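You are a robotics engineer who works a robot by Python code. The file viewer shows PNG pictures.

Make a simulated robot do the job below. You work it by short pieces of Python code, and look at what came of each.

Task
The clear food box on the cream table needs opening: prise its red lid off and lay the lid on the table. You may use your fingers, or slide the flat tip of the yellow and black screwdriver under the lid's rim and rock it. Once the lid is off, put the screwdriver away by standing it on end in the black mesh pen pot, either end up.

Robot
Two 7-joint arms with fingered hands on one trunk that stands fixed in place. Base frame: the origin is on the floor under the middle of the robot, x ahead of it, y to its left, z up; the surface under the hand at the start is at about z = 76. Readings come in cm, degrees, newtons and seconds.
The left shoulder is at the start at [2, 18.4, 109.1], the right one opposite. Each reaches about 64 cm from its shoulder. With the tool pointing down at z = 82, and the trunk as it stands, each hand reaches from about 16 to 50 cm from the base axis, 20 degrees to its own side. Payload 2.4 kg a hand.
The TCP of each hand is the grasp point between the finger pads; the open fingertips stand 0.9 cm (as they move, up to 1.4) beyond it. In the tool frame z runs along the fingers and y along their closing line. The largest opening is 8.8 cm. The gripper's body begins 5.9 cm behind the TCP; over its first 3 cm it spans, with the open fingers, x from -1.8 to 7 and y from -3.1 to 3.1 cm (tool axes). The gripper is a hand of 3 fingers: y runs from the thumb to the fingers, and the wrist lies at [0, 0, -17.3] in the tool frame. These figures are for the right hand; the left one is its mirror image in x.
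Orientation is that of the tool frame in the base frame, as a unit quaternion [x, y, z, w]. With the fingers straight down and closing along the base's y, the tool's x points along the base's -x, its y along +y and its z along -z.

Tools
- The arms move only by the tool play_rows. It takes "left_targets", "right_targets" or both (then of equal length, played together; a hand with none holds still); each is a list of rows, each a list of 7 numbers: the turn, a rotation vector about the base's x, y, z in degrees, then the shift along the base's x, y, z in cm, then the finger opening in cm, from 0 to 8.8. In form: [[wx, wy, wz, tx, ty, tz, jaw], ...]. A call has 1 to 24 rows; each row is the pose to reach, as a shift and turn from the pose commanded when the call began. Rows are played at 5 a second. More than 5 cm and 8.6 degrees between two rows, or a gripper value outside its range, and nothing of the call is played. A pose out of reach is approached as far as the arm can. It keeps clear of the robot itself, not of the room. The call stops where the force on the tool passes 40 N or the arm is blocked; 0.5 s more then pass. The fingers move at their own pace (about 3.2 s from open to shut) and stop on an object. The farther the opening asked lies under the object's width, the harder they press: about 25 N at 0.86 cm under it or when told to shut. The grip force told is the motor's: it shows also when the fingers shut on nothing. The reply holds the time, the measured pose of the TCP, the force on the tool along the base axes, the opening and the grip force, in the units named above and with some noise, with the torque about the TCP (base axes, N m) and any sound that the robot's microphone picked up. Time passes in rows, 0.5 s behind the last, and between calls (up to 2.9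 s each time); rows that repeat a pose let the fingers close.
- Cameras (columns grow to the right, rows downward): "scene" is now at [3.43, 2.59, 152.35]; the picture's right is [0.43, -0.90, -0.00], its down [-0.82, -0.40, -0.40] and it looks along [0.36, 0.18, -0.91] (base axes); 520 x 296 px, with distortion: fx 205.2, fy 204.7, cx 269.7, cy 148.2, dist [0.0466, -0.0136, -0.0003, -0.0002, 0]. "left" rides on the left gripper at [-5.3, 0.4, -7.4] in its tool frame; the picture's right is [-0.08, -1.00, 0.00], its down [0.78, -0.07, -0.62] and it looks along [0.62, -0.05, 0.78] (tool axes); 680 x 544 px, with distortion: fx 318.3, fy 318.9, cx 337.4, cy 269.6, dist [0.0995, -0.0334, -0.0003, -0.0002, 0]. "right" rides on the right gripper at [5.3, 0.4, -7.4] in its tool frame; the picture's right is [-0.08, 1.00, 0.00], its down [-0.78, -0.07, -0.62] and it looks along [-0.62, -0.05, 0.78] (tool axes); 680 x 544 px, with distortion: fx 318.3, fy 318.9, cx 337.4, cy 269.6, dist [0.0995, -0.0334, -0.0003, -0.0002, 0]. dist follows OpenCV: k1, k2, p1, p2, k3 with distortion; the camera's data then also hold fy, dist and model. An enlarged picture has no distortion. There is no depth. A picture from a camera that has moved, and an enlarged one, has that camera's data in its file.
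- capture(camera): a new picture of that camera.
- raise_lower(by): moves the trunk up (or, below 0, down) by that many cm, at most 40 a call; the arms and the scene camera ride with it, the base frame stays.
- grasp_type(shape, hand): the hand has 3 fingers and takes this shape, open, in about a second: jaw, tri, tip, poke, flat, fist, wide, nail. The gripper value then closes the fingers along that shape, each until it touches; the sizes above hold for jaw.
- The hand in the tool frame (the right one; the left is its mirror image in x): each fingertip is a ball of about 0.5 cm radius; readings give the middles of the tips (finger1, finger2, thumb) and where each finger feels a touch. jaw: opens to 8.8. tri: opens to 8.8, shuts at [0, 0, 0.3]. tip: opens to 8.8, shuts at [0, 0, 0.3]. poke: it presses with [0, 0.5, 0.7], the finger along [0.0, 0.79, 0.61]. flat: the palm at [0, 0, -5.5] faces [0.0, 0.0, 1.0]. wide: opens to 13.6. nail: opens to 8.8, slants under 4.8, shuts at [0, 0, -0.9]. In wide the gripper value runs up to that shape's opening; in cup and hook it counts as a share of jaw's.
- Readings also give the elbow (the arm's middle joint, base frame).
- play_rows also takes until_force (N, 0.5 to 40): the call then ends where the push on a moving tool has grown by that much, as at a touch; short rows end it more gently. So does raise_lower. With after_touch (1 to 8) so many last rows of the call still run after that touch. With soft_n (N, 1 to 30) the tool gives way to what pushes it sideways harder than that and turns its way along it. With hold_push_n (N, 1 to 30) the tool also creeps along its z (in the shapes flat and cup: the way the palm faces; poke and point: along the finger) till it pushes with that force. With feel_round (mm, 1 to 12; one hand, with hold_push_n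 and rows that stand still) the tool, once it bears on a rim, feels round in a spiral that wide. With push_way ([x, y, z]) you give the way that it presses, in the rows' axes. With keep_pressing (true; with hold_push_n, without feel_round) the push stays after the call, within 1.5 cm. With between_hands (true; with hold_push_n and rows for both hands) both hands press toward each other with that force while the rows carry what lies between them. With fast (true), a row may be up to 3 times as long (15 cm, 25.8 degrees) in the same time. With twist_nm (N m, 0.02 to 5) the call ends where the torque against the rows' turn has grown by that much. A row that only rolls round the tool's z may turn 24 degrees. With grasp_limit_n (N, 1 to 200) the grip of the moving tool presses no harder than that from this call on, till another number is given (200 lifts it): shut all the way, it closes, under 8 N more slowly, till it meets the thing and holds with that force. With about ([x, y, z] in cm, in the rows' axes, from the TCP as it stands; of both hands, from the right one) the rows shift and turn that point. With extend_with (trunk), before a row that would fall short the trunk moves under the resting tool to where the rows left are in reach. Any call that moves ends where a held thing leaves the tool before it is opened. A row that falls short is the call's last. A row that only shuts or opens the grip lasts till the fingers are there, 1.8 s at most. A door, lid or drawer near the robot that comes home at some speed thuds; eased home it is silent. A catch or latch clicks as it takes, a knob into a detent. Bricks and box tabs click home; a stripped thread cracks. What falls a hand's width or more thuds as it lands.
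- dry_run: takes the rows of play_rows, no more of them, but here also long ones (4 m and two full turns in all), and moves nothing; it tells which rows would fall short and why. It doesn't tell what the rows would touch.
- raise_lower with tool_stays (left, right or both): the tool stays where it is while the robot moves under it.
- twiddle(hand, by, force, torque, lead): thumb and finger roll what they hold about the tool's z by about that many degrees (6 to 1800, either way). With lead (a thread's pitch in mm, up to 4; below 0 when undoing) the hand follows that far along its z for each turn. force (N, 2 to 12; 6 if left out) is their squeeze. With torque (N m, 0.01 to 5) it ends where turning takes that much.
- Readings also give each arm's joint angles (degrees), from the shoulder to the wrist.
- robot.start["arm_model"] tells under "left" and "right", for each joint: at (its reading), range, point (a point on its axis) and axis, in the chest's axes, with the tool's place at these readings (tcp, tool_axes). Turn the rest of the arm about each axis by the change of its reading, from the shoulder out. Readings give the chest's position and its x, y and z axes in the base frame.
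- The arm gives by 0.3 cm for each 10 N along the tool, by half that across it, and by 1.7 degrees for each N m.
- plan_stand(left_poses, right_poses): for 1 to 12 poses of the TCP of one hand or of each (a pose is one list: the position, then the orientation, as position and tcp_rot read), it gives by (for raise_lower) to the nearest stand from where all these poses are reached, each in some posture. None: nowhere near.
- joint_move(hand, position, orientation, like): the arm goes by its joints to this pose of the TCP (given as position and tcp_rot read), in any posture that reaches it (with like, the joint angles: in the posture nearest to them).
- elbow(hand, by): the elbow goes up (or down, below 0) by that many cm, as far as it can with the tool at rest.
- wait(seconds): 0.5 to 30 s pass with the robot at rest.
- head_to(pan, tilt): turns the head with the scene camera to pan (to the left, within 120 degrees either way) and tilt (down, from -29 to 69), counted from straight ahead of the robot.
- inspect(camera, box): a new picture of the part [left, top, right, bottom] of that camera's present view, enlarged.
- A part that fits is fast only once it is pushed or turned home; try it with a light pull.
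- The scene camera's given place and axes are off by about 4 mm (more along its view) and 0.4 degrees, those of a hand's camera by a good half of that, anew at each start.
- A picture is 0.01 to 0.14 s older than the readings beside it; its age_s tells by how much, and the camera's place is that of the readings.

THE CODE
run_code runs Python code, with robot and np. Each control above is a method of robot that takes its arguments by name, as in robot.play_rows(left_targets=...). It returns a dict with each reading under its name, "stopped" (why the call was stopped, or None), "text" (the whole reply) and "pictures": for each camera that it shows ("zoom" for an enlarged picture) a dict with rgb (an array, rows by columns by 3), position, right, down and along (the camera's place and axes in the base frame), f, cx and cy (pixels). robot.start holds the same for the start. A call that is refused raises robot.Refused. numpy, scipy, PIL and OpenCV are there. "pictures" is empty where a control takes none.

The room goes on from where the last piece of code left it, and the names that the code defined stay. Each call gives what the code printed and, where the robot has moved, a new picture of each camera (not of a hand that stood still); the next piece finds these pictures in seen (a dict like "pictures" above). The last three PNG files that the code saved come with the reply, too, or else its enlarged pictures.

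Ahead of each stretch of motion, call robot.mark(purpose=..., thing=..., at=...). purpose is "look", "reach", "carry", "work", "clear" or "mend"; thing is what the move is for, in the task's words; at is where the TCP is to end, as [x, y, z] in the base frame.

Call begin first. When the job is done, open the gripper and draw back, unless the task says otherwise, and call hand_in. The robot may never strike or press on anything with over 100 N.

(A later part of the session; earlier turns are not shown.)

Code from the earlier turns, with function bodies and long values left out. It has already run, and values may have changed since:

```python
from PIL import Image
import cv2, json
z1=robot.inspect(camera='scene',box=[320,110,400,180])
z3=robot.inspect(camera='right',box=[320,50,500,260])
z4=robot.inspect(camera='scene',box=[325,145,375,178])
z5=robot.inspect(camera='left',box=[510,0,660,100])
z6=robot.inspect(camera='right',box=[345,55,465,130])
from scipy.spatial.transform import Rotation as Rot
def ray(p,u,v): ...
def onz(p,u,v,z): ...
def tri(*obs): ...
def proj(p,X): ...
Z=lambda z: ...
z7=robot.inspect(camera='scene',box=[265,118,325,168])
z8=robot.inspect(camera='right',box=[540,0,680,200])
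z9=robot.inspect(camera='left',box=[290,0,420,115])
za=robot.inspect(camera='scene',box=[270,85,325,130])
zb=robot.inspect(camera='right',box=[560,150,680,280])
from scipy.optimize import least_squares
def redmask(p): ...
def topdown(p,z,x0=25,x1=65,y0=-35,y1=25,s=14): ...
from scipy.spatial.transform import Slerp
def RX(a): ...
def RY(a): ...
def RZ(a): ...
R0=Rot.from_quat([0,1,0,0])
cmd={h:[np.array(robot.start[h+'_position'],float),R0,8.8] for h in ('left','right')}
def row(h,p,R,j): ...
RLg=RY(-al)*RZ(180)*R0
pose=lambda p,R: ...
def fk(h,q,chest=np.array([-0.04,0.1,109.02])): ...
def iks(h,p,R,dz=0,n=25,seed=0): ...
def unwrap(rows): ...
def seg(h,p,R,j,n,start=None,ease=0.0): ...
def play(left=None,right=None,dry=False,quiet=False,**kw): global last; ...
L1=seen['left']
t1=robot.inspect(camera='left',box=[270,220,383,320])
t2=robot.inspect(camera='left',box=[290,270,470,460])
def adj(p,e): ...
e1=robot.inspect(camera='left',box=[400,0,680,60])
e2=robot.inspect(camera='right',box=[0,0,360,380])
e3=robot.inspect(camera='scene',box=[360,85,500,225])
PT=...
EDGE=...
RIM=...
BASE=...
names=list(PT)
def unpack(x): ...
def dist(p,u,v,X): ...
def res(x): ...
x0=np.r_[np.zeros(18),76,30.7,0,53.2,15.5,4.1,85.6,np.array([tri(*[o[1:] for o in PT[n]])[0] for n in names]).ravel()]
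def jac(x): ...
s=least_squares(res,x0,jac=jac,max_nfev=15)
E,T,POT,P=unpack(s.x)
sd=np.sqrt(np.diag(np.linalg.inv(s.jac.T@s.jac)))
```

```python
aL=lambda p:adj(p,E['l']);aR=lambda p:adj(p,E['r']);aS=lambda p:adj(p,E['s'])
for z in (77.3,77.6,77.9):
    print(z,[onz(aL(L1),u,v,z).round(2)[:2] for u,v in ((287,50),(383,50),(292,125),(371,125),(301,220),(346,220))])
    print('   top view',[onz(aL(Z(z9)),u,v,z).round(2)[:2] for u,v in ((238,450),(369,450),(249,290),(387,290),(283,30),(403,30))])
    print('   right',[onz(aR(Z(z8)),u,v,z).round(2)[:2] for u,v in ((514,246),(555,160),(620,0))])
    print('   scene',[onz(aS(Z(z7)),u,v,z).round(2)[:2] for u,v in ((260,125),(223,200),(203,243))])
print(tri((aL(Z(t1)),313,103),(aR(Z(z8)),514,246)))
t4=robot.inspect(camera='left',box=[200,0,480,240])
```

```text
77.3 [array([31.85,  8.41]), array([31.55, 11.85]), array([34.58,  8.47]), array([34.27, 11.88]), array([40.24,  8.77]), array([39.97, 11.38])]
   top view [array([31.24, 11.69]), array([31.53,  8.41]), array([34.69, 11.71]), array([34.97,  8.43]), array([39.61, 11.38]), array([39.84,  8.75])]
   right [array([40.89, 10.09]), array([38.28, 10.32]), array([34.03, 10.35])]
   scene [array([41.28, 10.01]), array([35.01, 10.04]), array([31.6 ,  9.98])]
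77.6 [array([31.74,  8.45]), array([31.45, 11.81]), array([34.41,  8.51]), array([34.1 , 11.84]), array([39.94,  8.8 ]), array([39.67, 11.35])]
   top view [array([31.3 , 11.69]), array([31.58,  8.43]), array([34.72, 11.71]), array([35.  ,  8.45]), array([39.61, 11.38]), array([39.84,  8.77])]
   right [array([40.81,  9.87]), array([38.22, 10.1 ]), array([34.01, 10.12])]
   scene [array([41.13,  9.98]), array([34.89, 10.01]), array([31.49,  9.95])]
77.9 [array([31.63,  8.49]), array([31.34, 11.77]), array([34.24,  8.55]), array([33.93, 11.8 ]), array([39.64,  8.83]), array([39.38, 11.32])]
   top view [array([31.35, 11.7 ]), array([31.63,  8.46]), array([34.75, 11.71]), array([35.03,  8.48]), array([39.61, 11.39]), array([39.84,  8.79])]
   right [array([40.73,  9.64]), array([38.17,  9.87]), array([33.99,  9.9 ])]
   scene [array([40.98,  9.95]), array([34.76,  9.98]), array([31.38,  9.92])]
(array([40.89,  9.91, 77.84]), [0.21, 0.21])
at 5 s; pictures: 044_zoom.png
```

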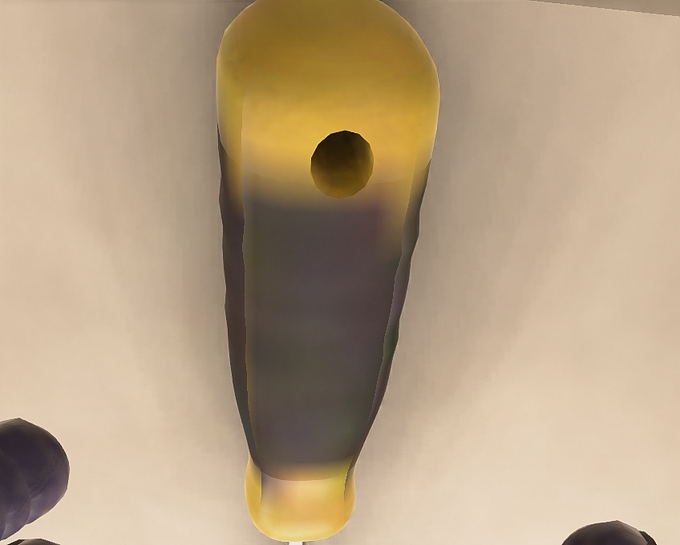

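```python
pg=np.array([35.1,10.1,77.85])
robot.mark(purpose='reach',thing='screwdriver',at=list(map(float,pg)))
ps=seg('left',pg,RLg,4.6,6,ease=0.8)
ps+=[[pg,RLg,2.2],[pg,RLg,2.2]]
r=play(left=ps)
```

```text
stopped: None
time_s: 8.4
left_position: [35.03, 10.13, 77.74]
left_tcp_rot: [0.992, 0.001, 0.128, 0.0]
left_wrist_force: [0.2, 0.3, 0.1]
left_mean force: [0.21, 0.2, -0.03]
left_moment: [0.0, -0.02, 0.02]
left_gripper_width: 2.14
left_finger_force: 0.0
left_shape: jaw
left_fingertips: [[-0.82, 1.61, 0.42], [0.88, 1.62, 0.45], [0.03, -1.69, 0.24]]
left_joint angles: [113.8, -23.7, -1.3, 101.8, -53.7, 6.0, -13.1]
left_elbow: [22.94, 8.85, 115.48]
right_position: [36.9, -17.63, 106.52]
right_tcp_rot: [0.0, 1.0, 0.001, 0.0]
right_wrist_force: [0.3, -0.5, -0.6]
right_mean force: [-0.29, 0.55, 0.22]
right_moment: [0.01, 0.01, 0.01]
right_gripper_width: 8.8
right_finger_force: 0.1
right_shape: jaw
right_fingertips: [[0.8, 4.85, 0.39], [-0.71, 4.91, 0.41], [0.08, -5.02, 0.25]]
right_joint angles: [151.8, 8.3, 12.1, 83.7, -13.7, -70.3, -78.3]
right_elbow: [15.39, -21.07, 128.76]
left joints allow a turn about the tool's z of: [160.0, -360.0]
trunk travel left (down, up): [-30.4, 52.6]
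chest position: [-0.04, 0.09, 109.02]
chest axes: [[1.0, 0.0, -0.0003], [0.0, 1.0, 0.0001], [0.0003, -0.0001, 1.0]]
head pan, tilt: [25.6, 66.1]
at 8 s; pictures: scene, left
```

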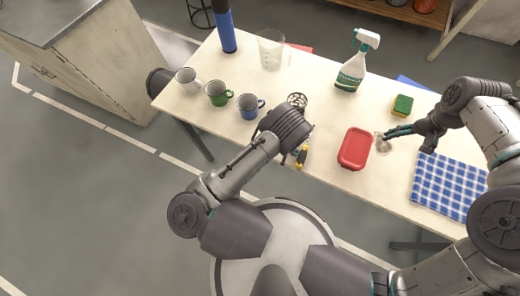

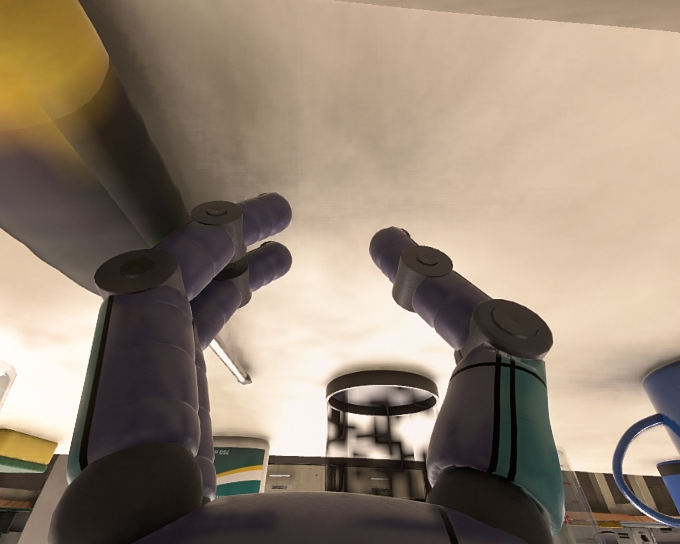

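```python
L2=seen['left']
u1=robot.inspect(camera='scene',box=[255,100,345,180])
u2=robot.inspect(camera='right',box=[470,0,680,230])
u3=robot.capture(camera='left')
print(u3['time_s'] if 'time_s' in u3 else u3['text'])
print(np.abs(u3['pictures']['left']['rgb'].astype(int)-L2['rgb']).mean())
print(np.round(unwrap([list(np.degrees((q[1]*RLg.inv()).as_rotvec()))+list(q[0])+[q[2]] for q in ps]),2))
```

```text
taken
0.8869737600922722
[[-0.    0.    0.   33.64 10.28 84.38  5.42]
 [-0.    0.    0.   33.93 10.25 83.09  5.26]
 [-0.    0.    0.   34.3  10.2  81.42  5.05]
 [-0.    0.    0.   34.67 10.15 79.76  4.84]
 [-0.    0.    0.   34.96 10.12 78.47  4.68]
 [-0.    0.   -0.   35.1  10.1  77.85  4.6 ]
 [ 0.    0.    0.   35.1  10.1  77.85  2.2 ]
 [ 0.    0.    0.   35.1  10.1  77.85  2.2 ]]
at 8 s; pictures: 047_zoom.png, 048_zoom.png
```

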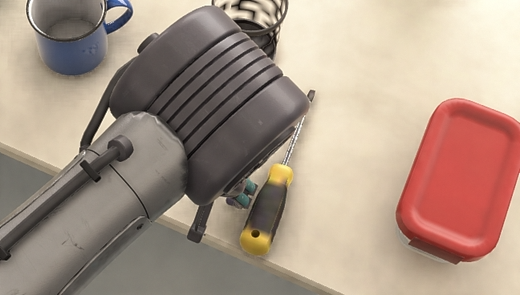

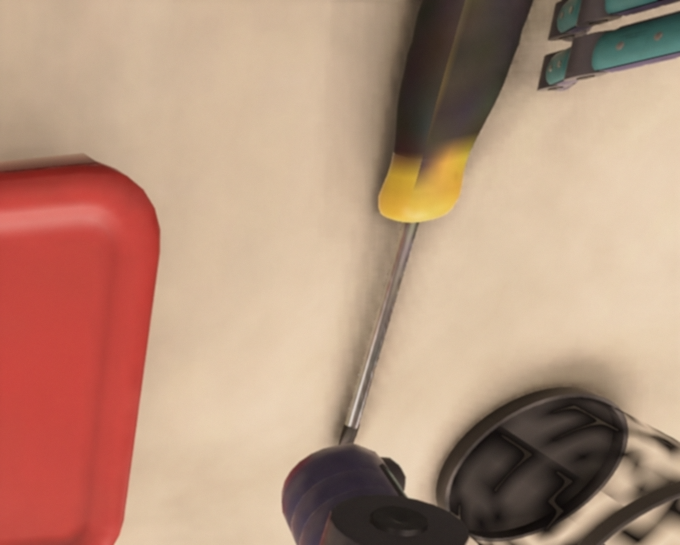

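```python
for z in (77.4,77.7):
    print('right',[onz(aR(Z(u2)),u,v,z).round(2)[:2] for u,v in ((412,223),(434,150),(475,0))],onz(aR(Z(u2)),351,428,76.9).round(2))
    print('scene',[onz(aS(Z(u1)),u,v,z).round(2)[:2] for u,v in ((284,165),(267,208),(255,242))],onz(aS(Z(u1)),313,91,76.8).round(2))
print('tip',tri((aL(L2),247,383),(aS(Z(u1)),313,91)))
print('box ledge',onz(aR(Z(u2)),84,154,81).round(2),onz(aR(Z(z6)),480,144,81).round(2))
```

```text
right [array([40.66,  4.96]), array([38.06,  4.93]), array([33.43,  4.74])] [49.89  5.39 76.9 ]
scene [array([40.92,  4.9 ]), array([35.44,  4.65]), array([31.37,  4.32])] [51.37  5.42 76.8 ]
right [array([40.59,  4.78]), array([38.01,  4.75]), array([33.41,  4.56])] [49.89  5.39 76.9 ]
scene [array([40.77,  4.89]), array([35.32,  4.64]), array([31.26,  4.31])] [51.37  5.42 76.8 ]
tip (array([51.53,  5.44, 76.56]), [0.01, 0.01])
box ledge [36.46 -9.57 81.  ] [36.43 -9.57 81.  ]
at 8 s; pictures: none, as the robot has not moved
```

```python
RLg2=RZ(3)*RLg
pg=np.array([35.1,4.6,77.85])
W=[(10.15,79.0,2.6),(10.0,80.6,3.15),(9.2,81.9,3.7),(7.8,82.6,4.25),(6.3,82.7,4.8),(5.2,82.3,5.3),(4.7,81.4,5.5),(4.6,80.1,5.5),(4.6,78.7,5.5),(4.6,77.85,5.2)]
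ps=[[np.array([35.1,y,z]),RZ(3*min(1,(k+1)/7))*RLg,j] for k,(y,z,j) in enumerate(W)]
play(left=ps,dry=True)
robot.mark(purpose='mend',thing='screwdriver',at=list(map(float,pg)))
r=play(left=ps)
```

```text
every row is in reach
left fingertips at the last pose, as now bent (base frame): [[34.4, 3.0, 77.3], [36.0, 3.1, 77.7], [35.0, 6.3, 77.6]]
stopped: None
time_s: 10.8
left_position: [35.11, 4.62, 77.85]
left_tcp_rot: [0.991, 0.023, 0.128, -0.004]
left_wrist_force: [0.4, 0.5, -0.6]
left_moment: [0.02, -0.01, 0.0]
left_gripper_width: 5.37
left_finger_force: 0.2
left_shape: jaw
left_fingertips: [[-0.8, 3.11, 0.44], [0.79, 3.13, 0.34], [0.03, -3.23, 0.3]]
left_joint angles: [112.5, -23.6, 10.5, 94.4, -69.2, -8.5, 6.4]
left_elbow: [23.0, 8.5, 115.05]
right_position: [36.9, -17.62, 106.55]
right_tcp_rot: [0.0, 1.0, 0.001, 0.0]
right_wrist_force: [-0.1, -0.2, -0.6]
right_moment: [-0.01, 0.02, -0.01]
right_gripper_width: 8.8
right_finger_force: 0.0
right_shape: jaw
right_fingertips: [[0.8, 4.85, 0.39], [-0.71, 4.91, 0.41], [0.08, -5.02, 0.25]]
right_joint angles: [151.8, 8.3, 12.1, 83.7, -13.7, -70.3, -78.3]
right_elbow: [15.39, -21.07, 128.76]
left joints allow a turn about the tool's z of: [190.0, -170.0]
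trunk travel left (down, up): [-30.4, 52.6]
chest position: [-0.04, 0.09, 109.05]
chest axes: [[1.0, 0.0, -0.0003], [0.0, 1.0, 0.0001], [0.0003, -0.0001, 1.0]]
head pan, tilt: [25.6, 66.1]
at 11 s; pictures: scene, left
```

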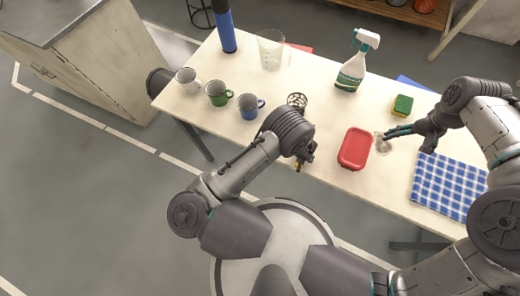

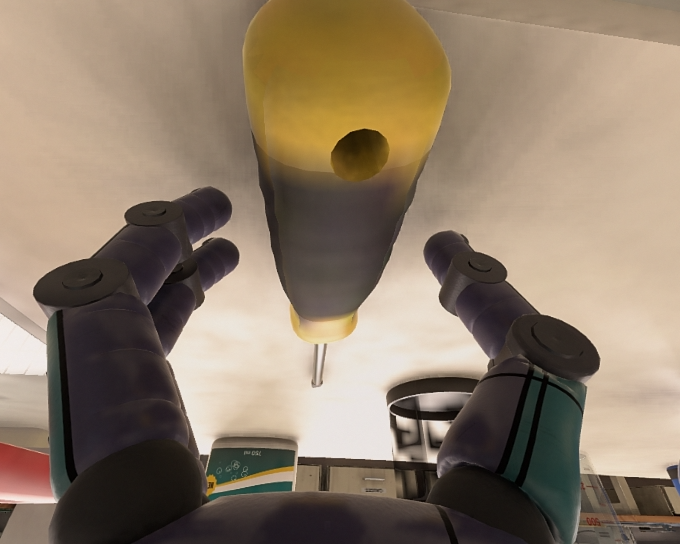

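```python
L3=seen['left']
print('hole',tri((aL(L3),359,154),(aS(Z(u1)),256,234)))
print('tip',tri((aL(L3),317,386),(aS(Z(u1)),313,91)))
for z in (77.3,77.6,77.9,78.2):
    print(z,[onz(aL(L3),u,v,z).round(2)[:2] for u,v in ((244,70),(451,80),(267,225),(407,232),(290,315),(357,318))])
Rm=Rot.from_quat(r['left_tcp_rot']);tips=np.array(r['left_position'])+Rm.apply(r['left_fingertips'])
print(tips.round(2),proj(L3,tips).round(0),proj(aL(L3),tips).round(0))
im=L3['rgb'].copy()
for P_,c in ((L3,(0,255,0)),(aL(L3),(255,0,0))):
    for t,uv in zip(tips,proj(P_,tips)):
        cv2.circle(im,tuple(uv.round().astype(int)),int(0.5*318/((t-P_['position'])@P_['along'])),c,1)
Image.fromarray(im[150:400,150:520]).resize((1110,750),Image.LANCZOS).save('a.png')
```

```text
hole (array([31.64,  4.59, 78.88]), [0.07, 0.07])
tip (array([51.55,  5.42, 76.52]), [0.01, 0.01])
77.3 [array([31.37,  2.62]), array([31.03,  6.19]), array([35.11,  2.8 ]), array([34.8 ,  6.62]), array([40.11,  3.47]), array([39.91,  6.15])]
77.6 [array([31.23,  2.69]), array([30.92,  6.08]), array([34.79,  2.86]), array([34.5 ,  6.49]), array([39.55,  3.5 ]), array([39.36,  6.04])]
77.9 [array([31.1 ,  2.76]), array([30.8 ,  5.98]), array([34.47,  2.92]), array([34.2 ,  6.36]), array([38.98,  3.53]), array([38.81,  5.94])]
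78.2 [array([30.96,  2.83]), array([30.68,  5.87]), array([34.15,  2.98]), array([33.89,  6.23]), array([38.42,  3.55]), array([38.25,  5.83])]
[[34.59  1.48 77.21]
 [36.11  1.53 77.72]
 [35.06  7.85 77.57]] [[228. 213.]
 [233. 263.]
 [451. 258.]] [[213. 202.]
 [221. 255.]
 [449. 250.]]
at 11 s; pictures: a.png
```

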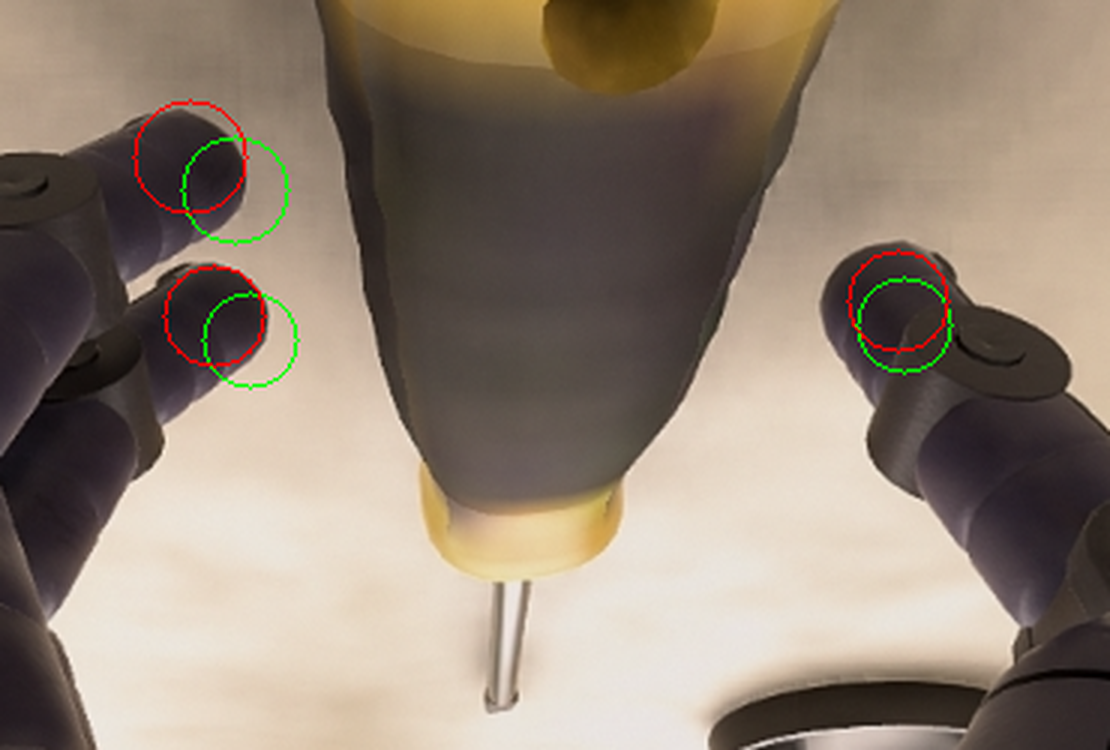

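```python
robot.mark(purpose='reach',thing='screwdriver',at=list(map(float,pg)))
r=play(left=[[pg,RLg2,2.2],[pg,RLg2,2.2]])
```

```text
stopped: None
time_s: 12.5
left_position: [35.12, 4.62, 77.83]
left_tcp_rot: [0.991, 0.023, 0.128, -0.004]
left_wrist_force: [0.4, -0.6, 0.8]
left_mean force: [-0.05, 0.01, 0.19]
left_moment: [0.0, 0.01, -0.04]
left_gripper_width: 2.74
left_finger_force: 17.2
left_shape: jaw
left_fingertips: [[-0.82, 1.94, 0.33], [0.81, 1.84, 0.27], [-0.03, -1.95, 0.22]]
left_touch: [[-0.77, 1.6, 0.41], [0.76, 1.53, 0.29], [-0.05, -1.64, 0.19]]
left_joint angles: [112.5, -23.6, 10.4, 94.4, -69.2, -8.5, 6.3]
left_elbow: [23.0, 8.5, 115.05]
right_position: [36.9, -17.63, 106.52]
right_tcp_rot: [0.0, 1.0, 0.001, 0.0]
right_wrist_force: [-0.1, 0.1, 0.2]
right_mean force: [0.18, 0.11, -0.23]
right_moment: [0.02, -0.02, 0.0]
right_gripper_width: 8.8
right_finger_force: 0.0
right_shape: jaw
right_fingertips: [[0.8, 4.85, 0.39], [-0.71, 4.91, 0.41], [0.08, -5.02, 0.25]]
right_joint angles: [151.8, 8.3, 12.1, 83.8, -13.7, -70.3, -78.3]
right_elbow: [15.39, -21.07, 128.76]
left joints allow a turn about the tool's z of: [190.0, -170.0]
trunk travel left (down, up): [-30.4, 52.6]
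chest position: [-0.04, 0.09, 109.04]
chest axes: [[1.0, 0.0, -0.0003], [0.0, 1.0, 0.0001], [0.0003, -0.0001, 1.0]]
head pan, tilt: [25.6, 66.1]
at 12 s; pictures: scene, left
```

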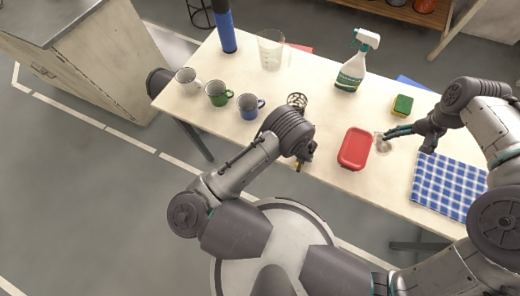

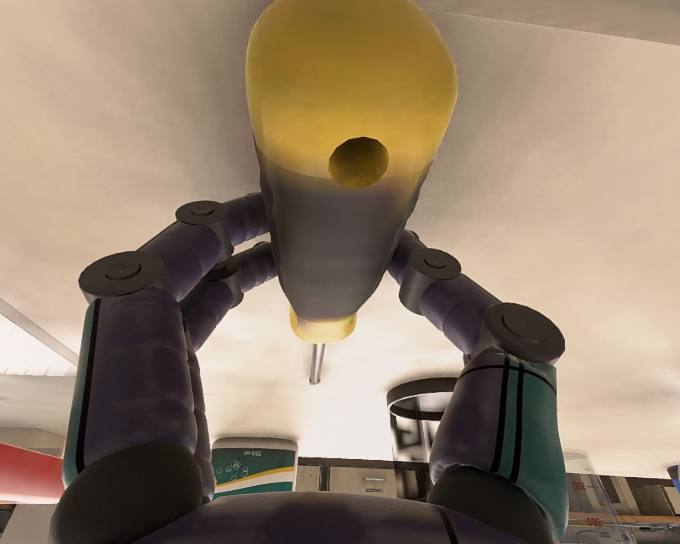

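```python
v1=robot.inspect(camera='left',box=[260,320,373,410])
v2=robot.inspect(camera='scene',box=[280,105,350,145])
from scipy.interpolate import CubicSpline
def spline(pts,n,ease=0.7):
    pts=np.array(pts,float);d=np.r_[0,np.cumsum(np.linalg.norm(np.diff(pts,axis=0),axis=1))]
    cs=CubicSpline(d/d[-1],pts,bc_type='natural');t=np.arange(1,n+1)/n;t=(1-ease)*t+ease*(1-np.cos(np.pi*t))/2
    return cs(t),t
RLp=RZ(0.5)*RY(-3.5)*RLg
for xe in (17,18,19):
    Pp,tt=spline([pg,[33.5,4.5,80.8],[25,2,83],[xe+1.5,-4,82.6],[xe,-11.7,81.3]],14)
    sl=Slerp([0,1],Rot.concatenate([RLg2,RLp]))
    ps=[[p,sl(t),1.8] for p,t in zip(Pp,np.clip(tt,0,1))]
    play(left=ps,dry=True)
```

```text
left hand would fall short: row 9, 10, 11, 12, 13 (row 9: the arm would meet the robot's body; short by 1.0 cm and 0.0 degrees; another posture of the arm reaches the last pose; with extend_with the robot looks for a place from which the rows are in reach)
left fingertips at the last pose, as now bent (base frame): [[16.3, -13.6, 80.8], [17.8, -13.5, 81.3], [17.0, -9.8, 81.2]]
every row is in reach
left fingertips at the last pose, as now bent (base frame): [[17.3, -13.6, 80.8], [18.8, -13.5, 81.3], [18.0, -9.8, 81.2]]
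every row is in reach
left fingertips at the last pose, as now bent (base frame): [[18.3, -13.6, 80.8], [19.8, -13.5, 81.3], [19.0, -9.8, 81.2]]
at 12 s; pictures: scene, 055_zoom.png, 056_zoom.png
```

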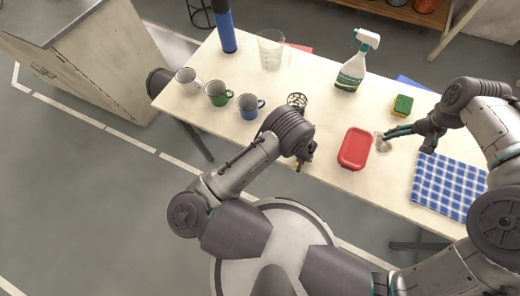

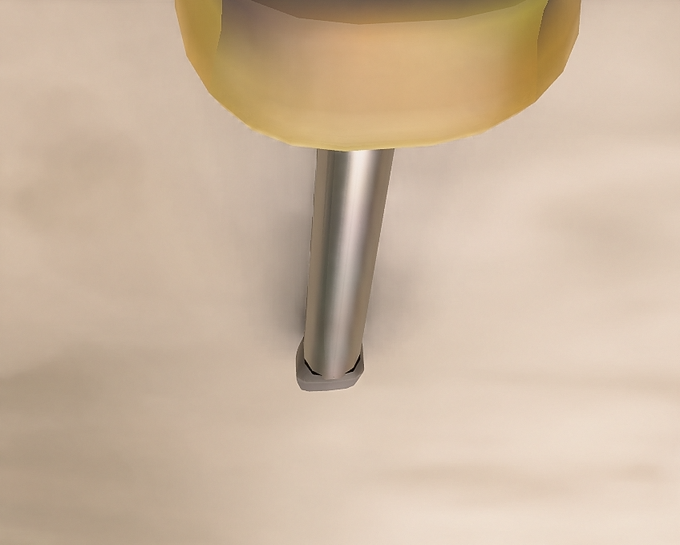

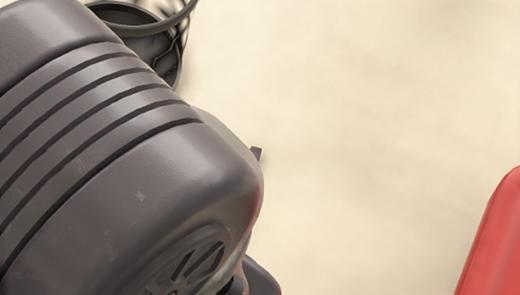

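```python
tipw,_=tri((aL(Z(v1)),328,388),(aS(Z(v2)),257,147));print(tipw,_)
Rm=Rot.from_quat(r['left_tcp_rot']);TIP=Rm.inv().apply(tipw-np.array(r['left_position']));print('TIP',TIP.round(2),RLp.apply(TIP).round(2))
xe=18.2
Pp,tt=spline([pg,[33.5,4.5,80.8],[25,2,83],[xe+1.3,-4,82.6],[xe,-11.8,81.0]],15)
ps=[[p,sl(t),1.8] for p,t in zip(Pp,np.clip(tt,0,1))]
tp=np.array([q[0]+q[1].apply(TIP) for q in ps]);print(tp.round(1))
assert all((t[0]<35.6) or (t[1]>-5.5) for t in tp)
robot.mark(purpose='carry',thing='screwdriver',at=[xe,-11.8,81.0])
r=play(left=ps)
w1=robot.inspect(camera='left',box=[220,320,420,480])
w2=robot.inspect(camera='right',box=[345,30,465,125])
```

```text
[51.66  5.28 76.35] [0.05, 0.05]
TIP [15.63  0.12  5.64] [16.61  0.03 -0.39]
[[ 51.3   5.3  77.2]
 [ 50.8   5.3  78.4]
 [ 49.9   5.1  79.7]
 [ 48.4   4.9  80.8]
 [ 46.2   4.3  81.6]
 [ 43.7   3.5  81.9]
 [ 41.1   2.1  82.1]
 [ 38.9   0.4  82.1]
 [ 37.2  -1.7  82.1]
 [ 36.   -3.9  81.9]
 [ 35.4  -6.1  81.6]
 [ 35.1  -8.1  81.3]
 [ 34.9  -9.7  81. ]
 [ 34.9 -11.   80.8]
 [ 34.8 -11.8  80.6]]
stopped: None
time_s: 15.9
left_position: [18.06, -11.74, 81.1]
left_tcp_rot: [0.987, 0.003, 0.16, 0.0]
left_wrist_force: [0.8, -0.7, -0.5]
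left_moment: [-0.03, 0.07, -0.05]
left_gripper_width: 2.74
left_finger_force: 24.5
left_shape: jaw
left_fingertips: [[-0.82, 1.94, 0.33], [0.81, 1.84, 0.27], [0.0, -1.8, 0.14]]
left_touch: [[-0.84, 1.72, 0.4], [0.72, 1.62, 0.33], [0.04, -1.6, 0.1]]
left_joint angles: [80.7, -23.1, 66.7, 98.4, -117.0, -83.2, 38.8]
left_elbow: [22.63, 6.72, 104.74]
right_position: [36.9, -17.63, 106.51]
right_tcp_rot: [0.0, 1.0, 0.001, 0.0]
right_wrist_force: [0.3, 0.7, -0.3]
right_moment: [0.02, 0.0, 0.02]
right_gripper_width: 8.8
right_finger_force: 0.1
right_shape: jaw
right_fingertips: [[0.8, 4.85, 0.39], [-0.71, 4.91, 0.41], [0.08, -5.02, 0.25]]
right_joint angles: [151.8, 8.3, 12.0, 83.9, -13.7, -70.1, -78.3]
right_elbow: [15.28, -21.08, 129.03]
left joints allow a turn about the tool's z of: [210.0, -170.0]
trunk travel left (down, up): [-30.4, 52.6]
chest position: [0.0, -0.0, 109.22]
chest axes: [[1.0, 0.0, -0.0003], [0.0, 1.0, 0.0001], [0.0003, -0.0001, 1.0]]
head pan, tilt: [25.6, 66.1]
at 16 s; pictures: scene, left, 062_zoom.png, 063_zoom.png
```

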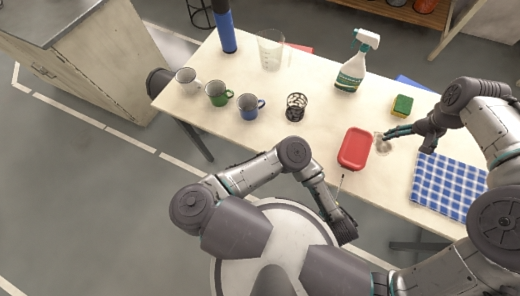

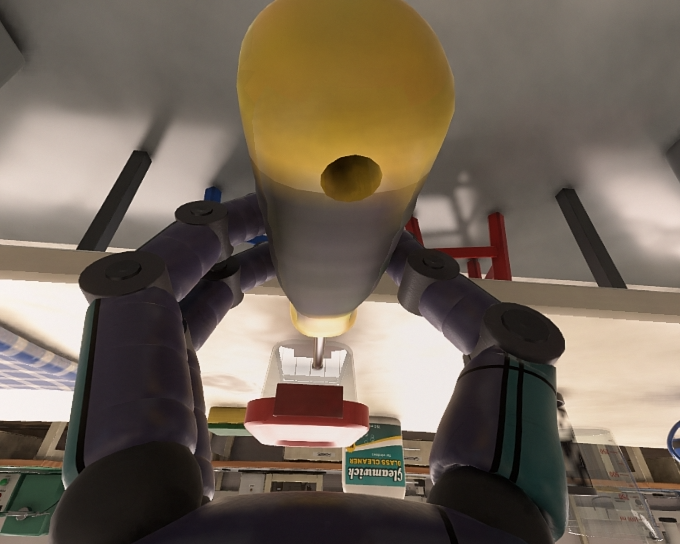

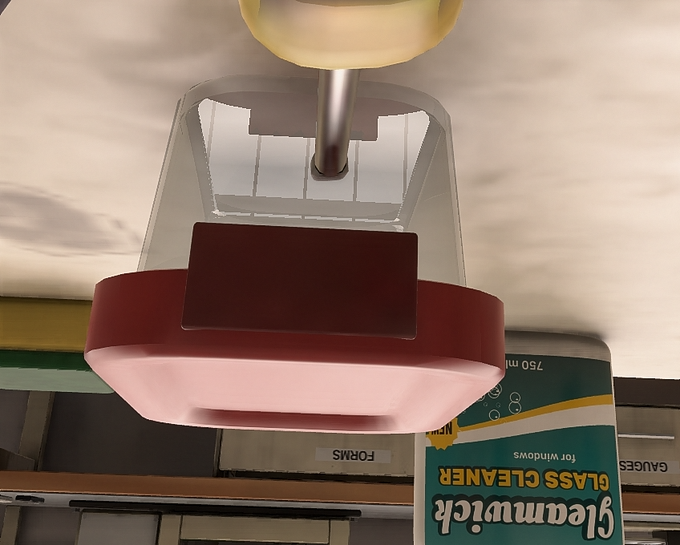

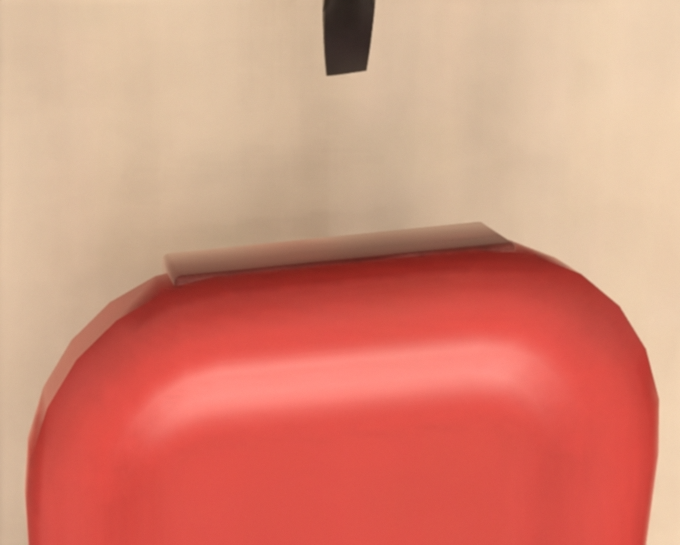

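```python
L4=seen['left']
w3=robot.inspect(camera='left',box=[235,335,380,450])
Image.fromarray(Z(w3)['rgb']).rotate(180).resize((1360,1090),Image.LANCZOS).save('a.png')
g=(255*(Z(w3)['rgb']/255.)**0.55).astype(np.uint8)
Image.fromarray(g).save('b.png')
w4=robot.inspect(camera='scene',box=[305,145,385,195])
Image.fromarray(Z(w4)['rgb']).resize((1040,590),Image.LANCZOS).save('c.png')
A=aL(Z(w1));B=aR(Z(w2))
print('tab bottom left',tri((A,417,233),(B,481,222)),'bottom right',tri((A,193,223),(B,165,256)))
print('tab top left',tri((A,415,338),(B,510,242)),'top right',tri((A,182,327),(B,175,277)))
print('tip',tri((A,328,179),(B,347,73)))
```

```text
tab bottom left (array([36.53, -9.46, 80.32]), [0.03, 0.03]) bottom right (array([ 36.54, -14.4 ,  80.36]), [0.07, 0.07])
tab top left (array([36.5 , -9.49, 82.49]), [0.01, 0.01]) top right (array([ 36.52, -14.4 ,  82.48]), [0.03, 0.03])
tip (array([ 34.46, -11.54,  79.81]), [0.05, 0.05])
at 16 s; pictures: a.png, b.png, c.png
```

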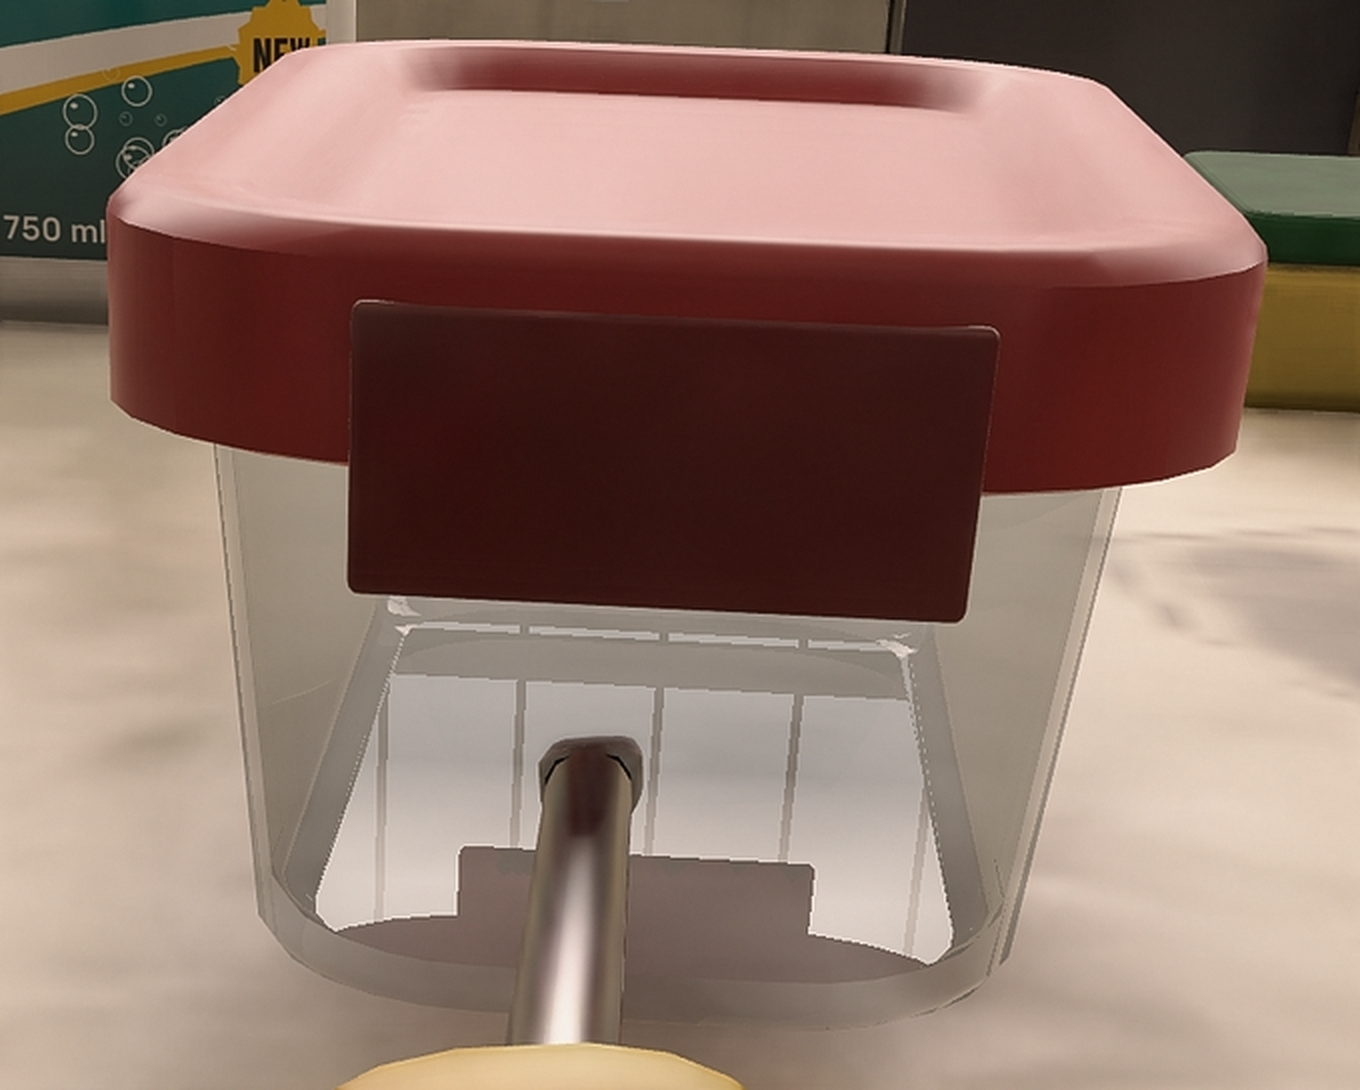

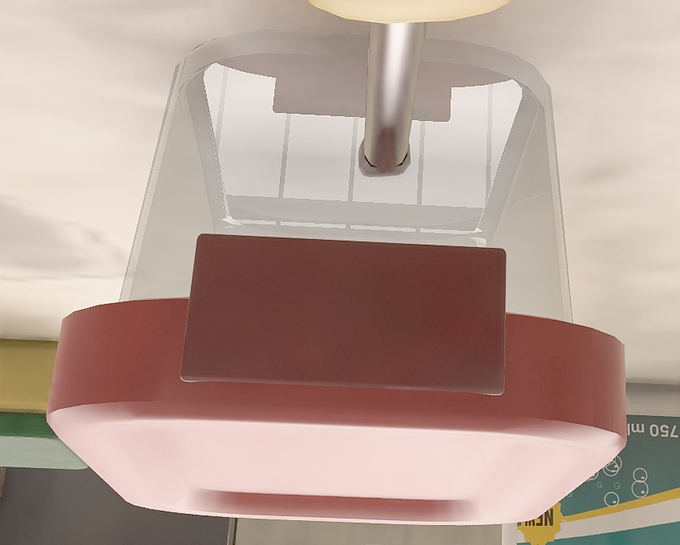

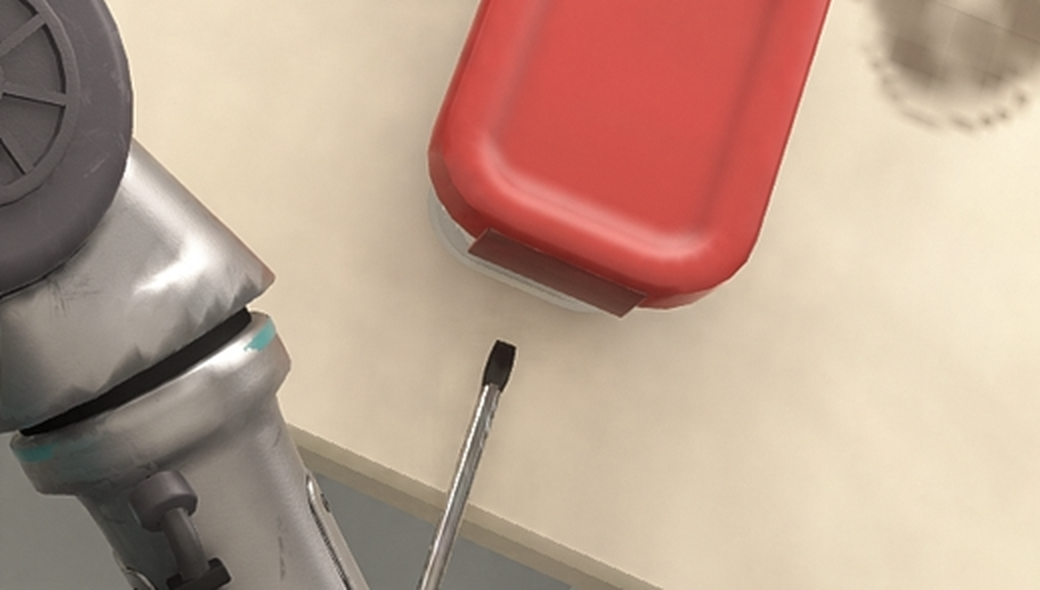

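```python
for n,p in (('scene',aS(Z(z1))),('right',aR(Z(z3)))):
    c=redmask(p);Pq=np.array([onz(p,u,v,82.95) for u,v in c[::3]]);print(n,Pq.min(0).round(2),Pq.max(0).round(2))
def onx(p,u,v,x):
    o,d=ray(p,u,v);return o+d*(x-o[0])/d[0]
A=aL(Z(w3))
print('skirt bottom',onx(A,189,298,36.7).round(2),onx(A,507,314,36.7).round(2),'skirt top',onx(A,340,412,36.65).round(2))
print('skirt sides',onx(A,46,415,39.2).round(2),onx(A,626,440,39.2).round(2))
print('wall top',onx(A,120,300,39.5).round(2),onx(A,572,322,39.5).round(2),'wall bottom',onx(A,180,62,39.7).round(2),onx(A,551,88,39.7).round(2),'front bottom',onz(A,365,32,76.15).round(2))
Rm=Rot.from_quat(r['left_tcp_rot']);TIP=Rm.inv().apply(np.array([34.46,-11.54,79.81])-np.array(r['left_position']));print(TIP)
robot.mark(purpose='reach',thing='red lid',at=[45.3,-11.9,82.2])
g=robot.grasp_type(shape='wide',hand='right');print(g['text'])
```

```text
scene [ 35.85 -16.81  82.95] [53.49 -6.88 82.95]
right [ 36.4  -16.76  82.95] [53.31 -7.09 82.95]
skirt bottom [ 36.7  -14.48  81.28] [36.7  -9.42 81.29] skirt top [ 36.65 -11.97  82.84]
skirt sides [ 39.2  -16.83  82.73] [39.2  -7.11 82.72]
wall top [ 39.5  -15.95  80.82] [39.5  -7.98 80.82] wall bottom [ 39.7  -15.52  76.42] [39.7  -8.35 76.51] front bottom [ 38.23 -12.02  76.15]
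[15.15349888 -0.10409271  6.40505554]
time_s: 16.8
left_position: [18.07, -11.72, 81.11]
left_tcp_rot: [0.987, 0.003, 0.16, 0.001]
left_wrist_force: [-0.3, -0.2, 0.2]
left_moment: [0.01, 0.05, 0.01]
left_gripper_width: 2.76
left_finger_force: 25.5
left_shape: jaw
left_fingertips: [[-0.82, 1.94, 0.33], [0.81, 1.84, 0.27], [0.0, -1.8, 0.14]]
left_touch: [[-0.82, 1.67, 0.31], [0.69, 1.56, 0.28], [0.01, -1.63, 0.16]]
left_joint angles: [80.8, -23.1, 66.6, 98.5, -116.9, -83.1, 38.9]
left_elbow: [22.8, 6.75, 104.76]
right_position: [36.9, -17.63, 106.52]
right_tcp_rot: [0.0, 1.0, 0.001, 0.0]
right_wrist_force: [0.1, -0.2, 0.0]
right_moment: [0.02, 0.02, 0.0]
right_gripper_width: 13.53
right_finger_force: 0.1
right_shape: wide
right_fingertips: [[0.81, 7.25, -1.13], [-0.81, 7.29, -1.15], [0.01, -7.34, -1.38]]
right_joint angles: [151.8, 8.3, 12.1, 83.8, -13.7, -70.2, -78.4]
right_elbow: [15.28, -21.08, 129.03]
trunk travel left (down, up): [-30.4, 52.6]
chest position: [0.0, -0.0, 109.22]
chest axes: [[1.0, 0.0, -0.0003], [0.0, 1.0, 0.0001], [0.0003, -0.0001, 1.0]]
head pan, tilt: [25.6, 66.1]
at 17 s; pictures: scene, right
```

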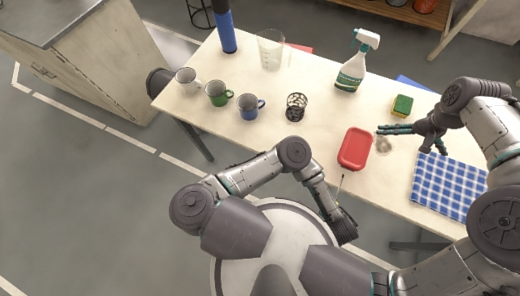

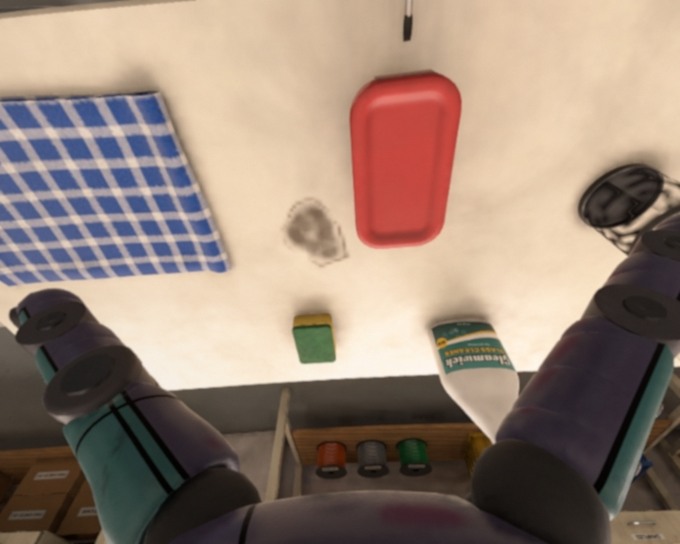

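```python
cmd['right'][2]=13.6
RRg=RY(-12)*R0
pl=np.array([45.2,-11.95,82.1])
Pp,tt=spline([cmd['right'][0],[42,-13.6,96],[44.7,-12.0,87.5],pl],13,ease=0.9)
slr=Slerp([0,1],Rot.concatenate([R0,RRg]))
ps=[[p,slr(min(1,t*1.2)),13.6+(11.6-13.6)*t] for p,t in zip(Pp,np.clip(tt,0,1))]
play(right=ps,dry=True)
robot.mark(purpose='reach',thing='red lid',at=list(map(float,pl)))
r=play(right=ps)
w5=robot.inspect(camera='left',box=[210,335,410,495])
```

```text
every row is in reach
right fingertips at the last pose, as now bent (base frame): [[44.1, -4.7, 83.0], [45.6, -4.7, 83.4], [44.8, -19.2, 83.4]]
stopped: None
time_s: 19.9
left_position: [18.07, -11.71, 81.11]
left_tcp_rot: [0.987, 0.003, 0.16, 0.001]
left_wrist_force: [0.2, -0.8, -0.7]
left_moment: [0.01, 0.02, -0.02]
left_gripper_width: 2.76
left_finger_force: 25.4
left_shape: jaw
left_fingertips: [[-0.82, 1.94, 0.33], [0.81, 1.84, 0.27], [0.0, -1.8, 0.14]]
left_touch: [[-0.83, 1.76, 0.34], [0.69, 1.57, 0.26], [-0.04, -1.54, 0.11]]
left_joint angles: [80.8, -23.1, 66.6, 98.5, -116.9, -83.1, 38.9]
left_elbow: [22.8, 6.75, 104.76]
right_position: [45.14, -11.89, 81.91]
right_tcp_rot: [0.002, 0.995, -0.001, 0.103]
right_wrist_force: [-0.6, 0.1, 0.1]
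right_moment: [0.0, -0.01, 0.0]
right_gripper_width: 12.25
right_finger_force: 0.0
right_shape: wide
right_fingertips: [[0.83, 6.7, -0.69], [-0.74, 6.63, -0.69], [-0.02, -6.03, -0.32]]
right_joint angles: [107.3, -5.1, 9.1, 66.5, -17.6, -30.3, -68.7]
right_elbow: [25.69, -15.82, 113.7]
right joints allow a turn about the tool's z of: [270.0, -130.0]
trunk travel left (down, up): [-30.4, 52.6]
chest position: [0.0, -0.0, 109.22]
chest axes: [[1.0, 0.0, -0.0003], [0.0, 1.0, 0.0001], [0.0003, -0.0001, 1.0]]
head pan, tilt: [25.6, 66.1]
at 20 s; pictures: scene, right, 071_zoom.png
```

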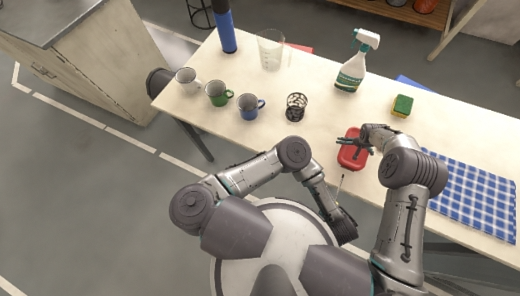

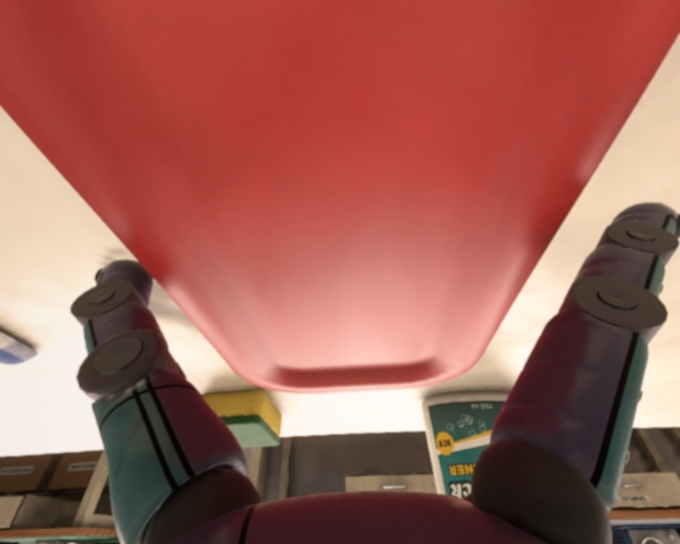

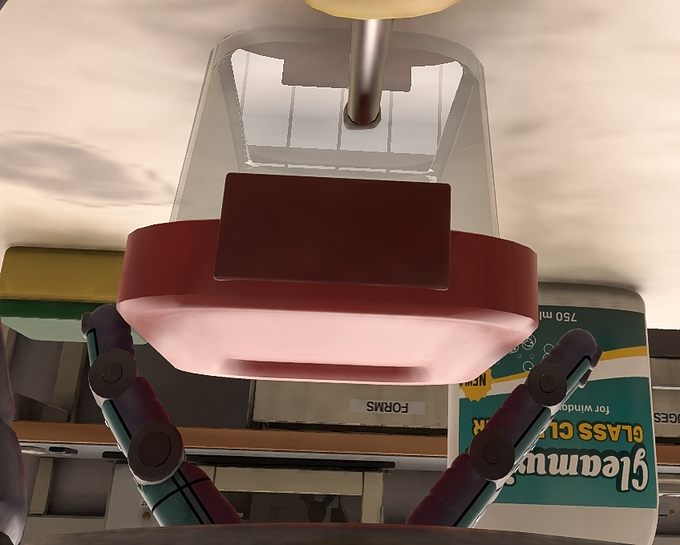

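```python
pl=np.array([45.2,-11.95,82.25])
r=play(right=[[pl,RRg,10.6],[pl,RRg,8.6],[pl,RRg,8.6],[pl,RRg,8.6]],grasp_limit_n=16)
w5=robot.inspect(camera='left',box=[210,335,410,495])
```

```text
stopped: None
time_s: 21.4
left_position: [18.06, -11.72, 81.11]
left_tcp_rot: [0.987, 0.003, 0.16, 0.001]
left_wrist_force: [-0.2, 0.0, -1.0]
left_mean force: [-0.16, -0.14, -0.73]
left_moment: [-0.03, 0.05, 0.04]
left_gripper_width: 2.76
left_finger_force: 24.9
left_shape: jaw
left_fingertips: [[-0.82, 1.94, 0.33], [0.81, 1.84, 0.27], [0.0, -1.8, 0.14]]
left_touch: [[-0.83, 1.74, 0.3], [0.71, 1.46, 0.3], [0.01, -1.64, 0.06]]
left_joint angles: [80.8, -23.1, 66.6, 98.5, -116.9, -83.1, 38.9]
left_elbow: [22.8, 6.75, 104.76]
right_position: [45.12, -11.94, 82.27]
right_tcp_rot: [0.001, 0.995, 0.0, 0.103]
right_wrist_force: [-0.8, -0.7, 3.3]
right_mean force: [-0.27, -0.92, 2.77]
right_moment: [0.07, -0.02, 0.01]
right_gripper_width: 10.12
right_finger_force: 16.1
right_shape: wide
right_fingertips: [[0.77, 6.07, -0.31], [-0.84, 5.96, -0.26], [0.04, -4.61, 0.42]]
right_touch: [[0.79, 5.44, -0.6], [-0.67, 5.62, -0.41], [0.06, -4.24, -0.22]]
right_joint angles: [107.8, -4.9, 9.3, 66.8, -17.5, -30.4, -68.9]
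right_elbow: [25.56, -16.06, 114.02]
right joints allow a turn about the tool's z of: [270.0, -130.0]
trunk travel left (down, up): [-30.4, 52.6]
chest position: [-0.02, -0.01, 109.22]
chest axes: [[1.0, 0.0, -0.0001], [0.0, 1.0, 0.0002], [0.0001, -0.0002, 1.0]]
head pan, tilt: [25.6, 66.1]
at 21 s; pictures: scene, right, 074_zoom.png
```

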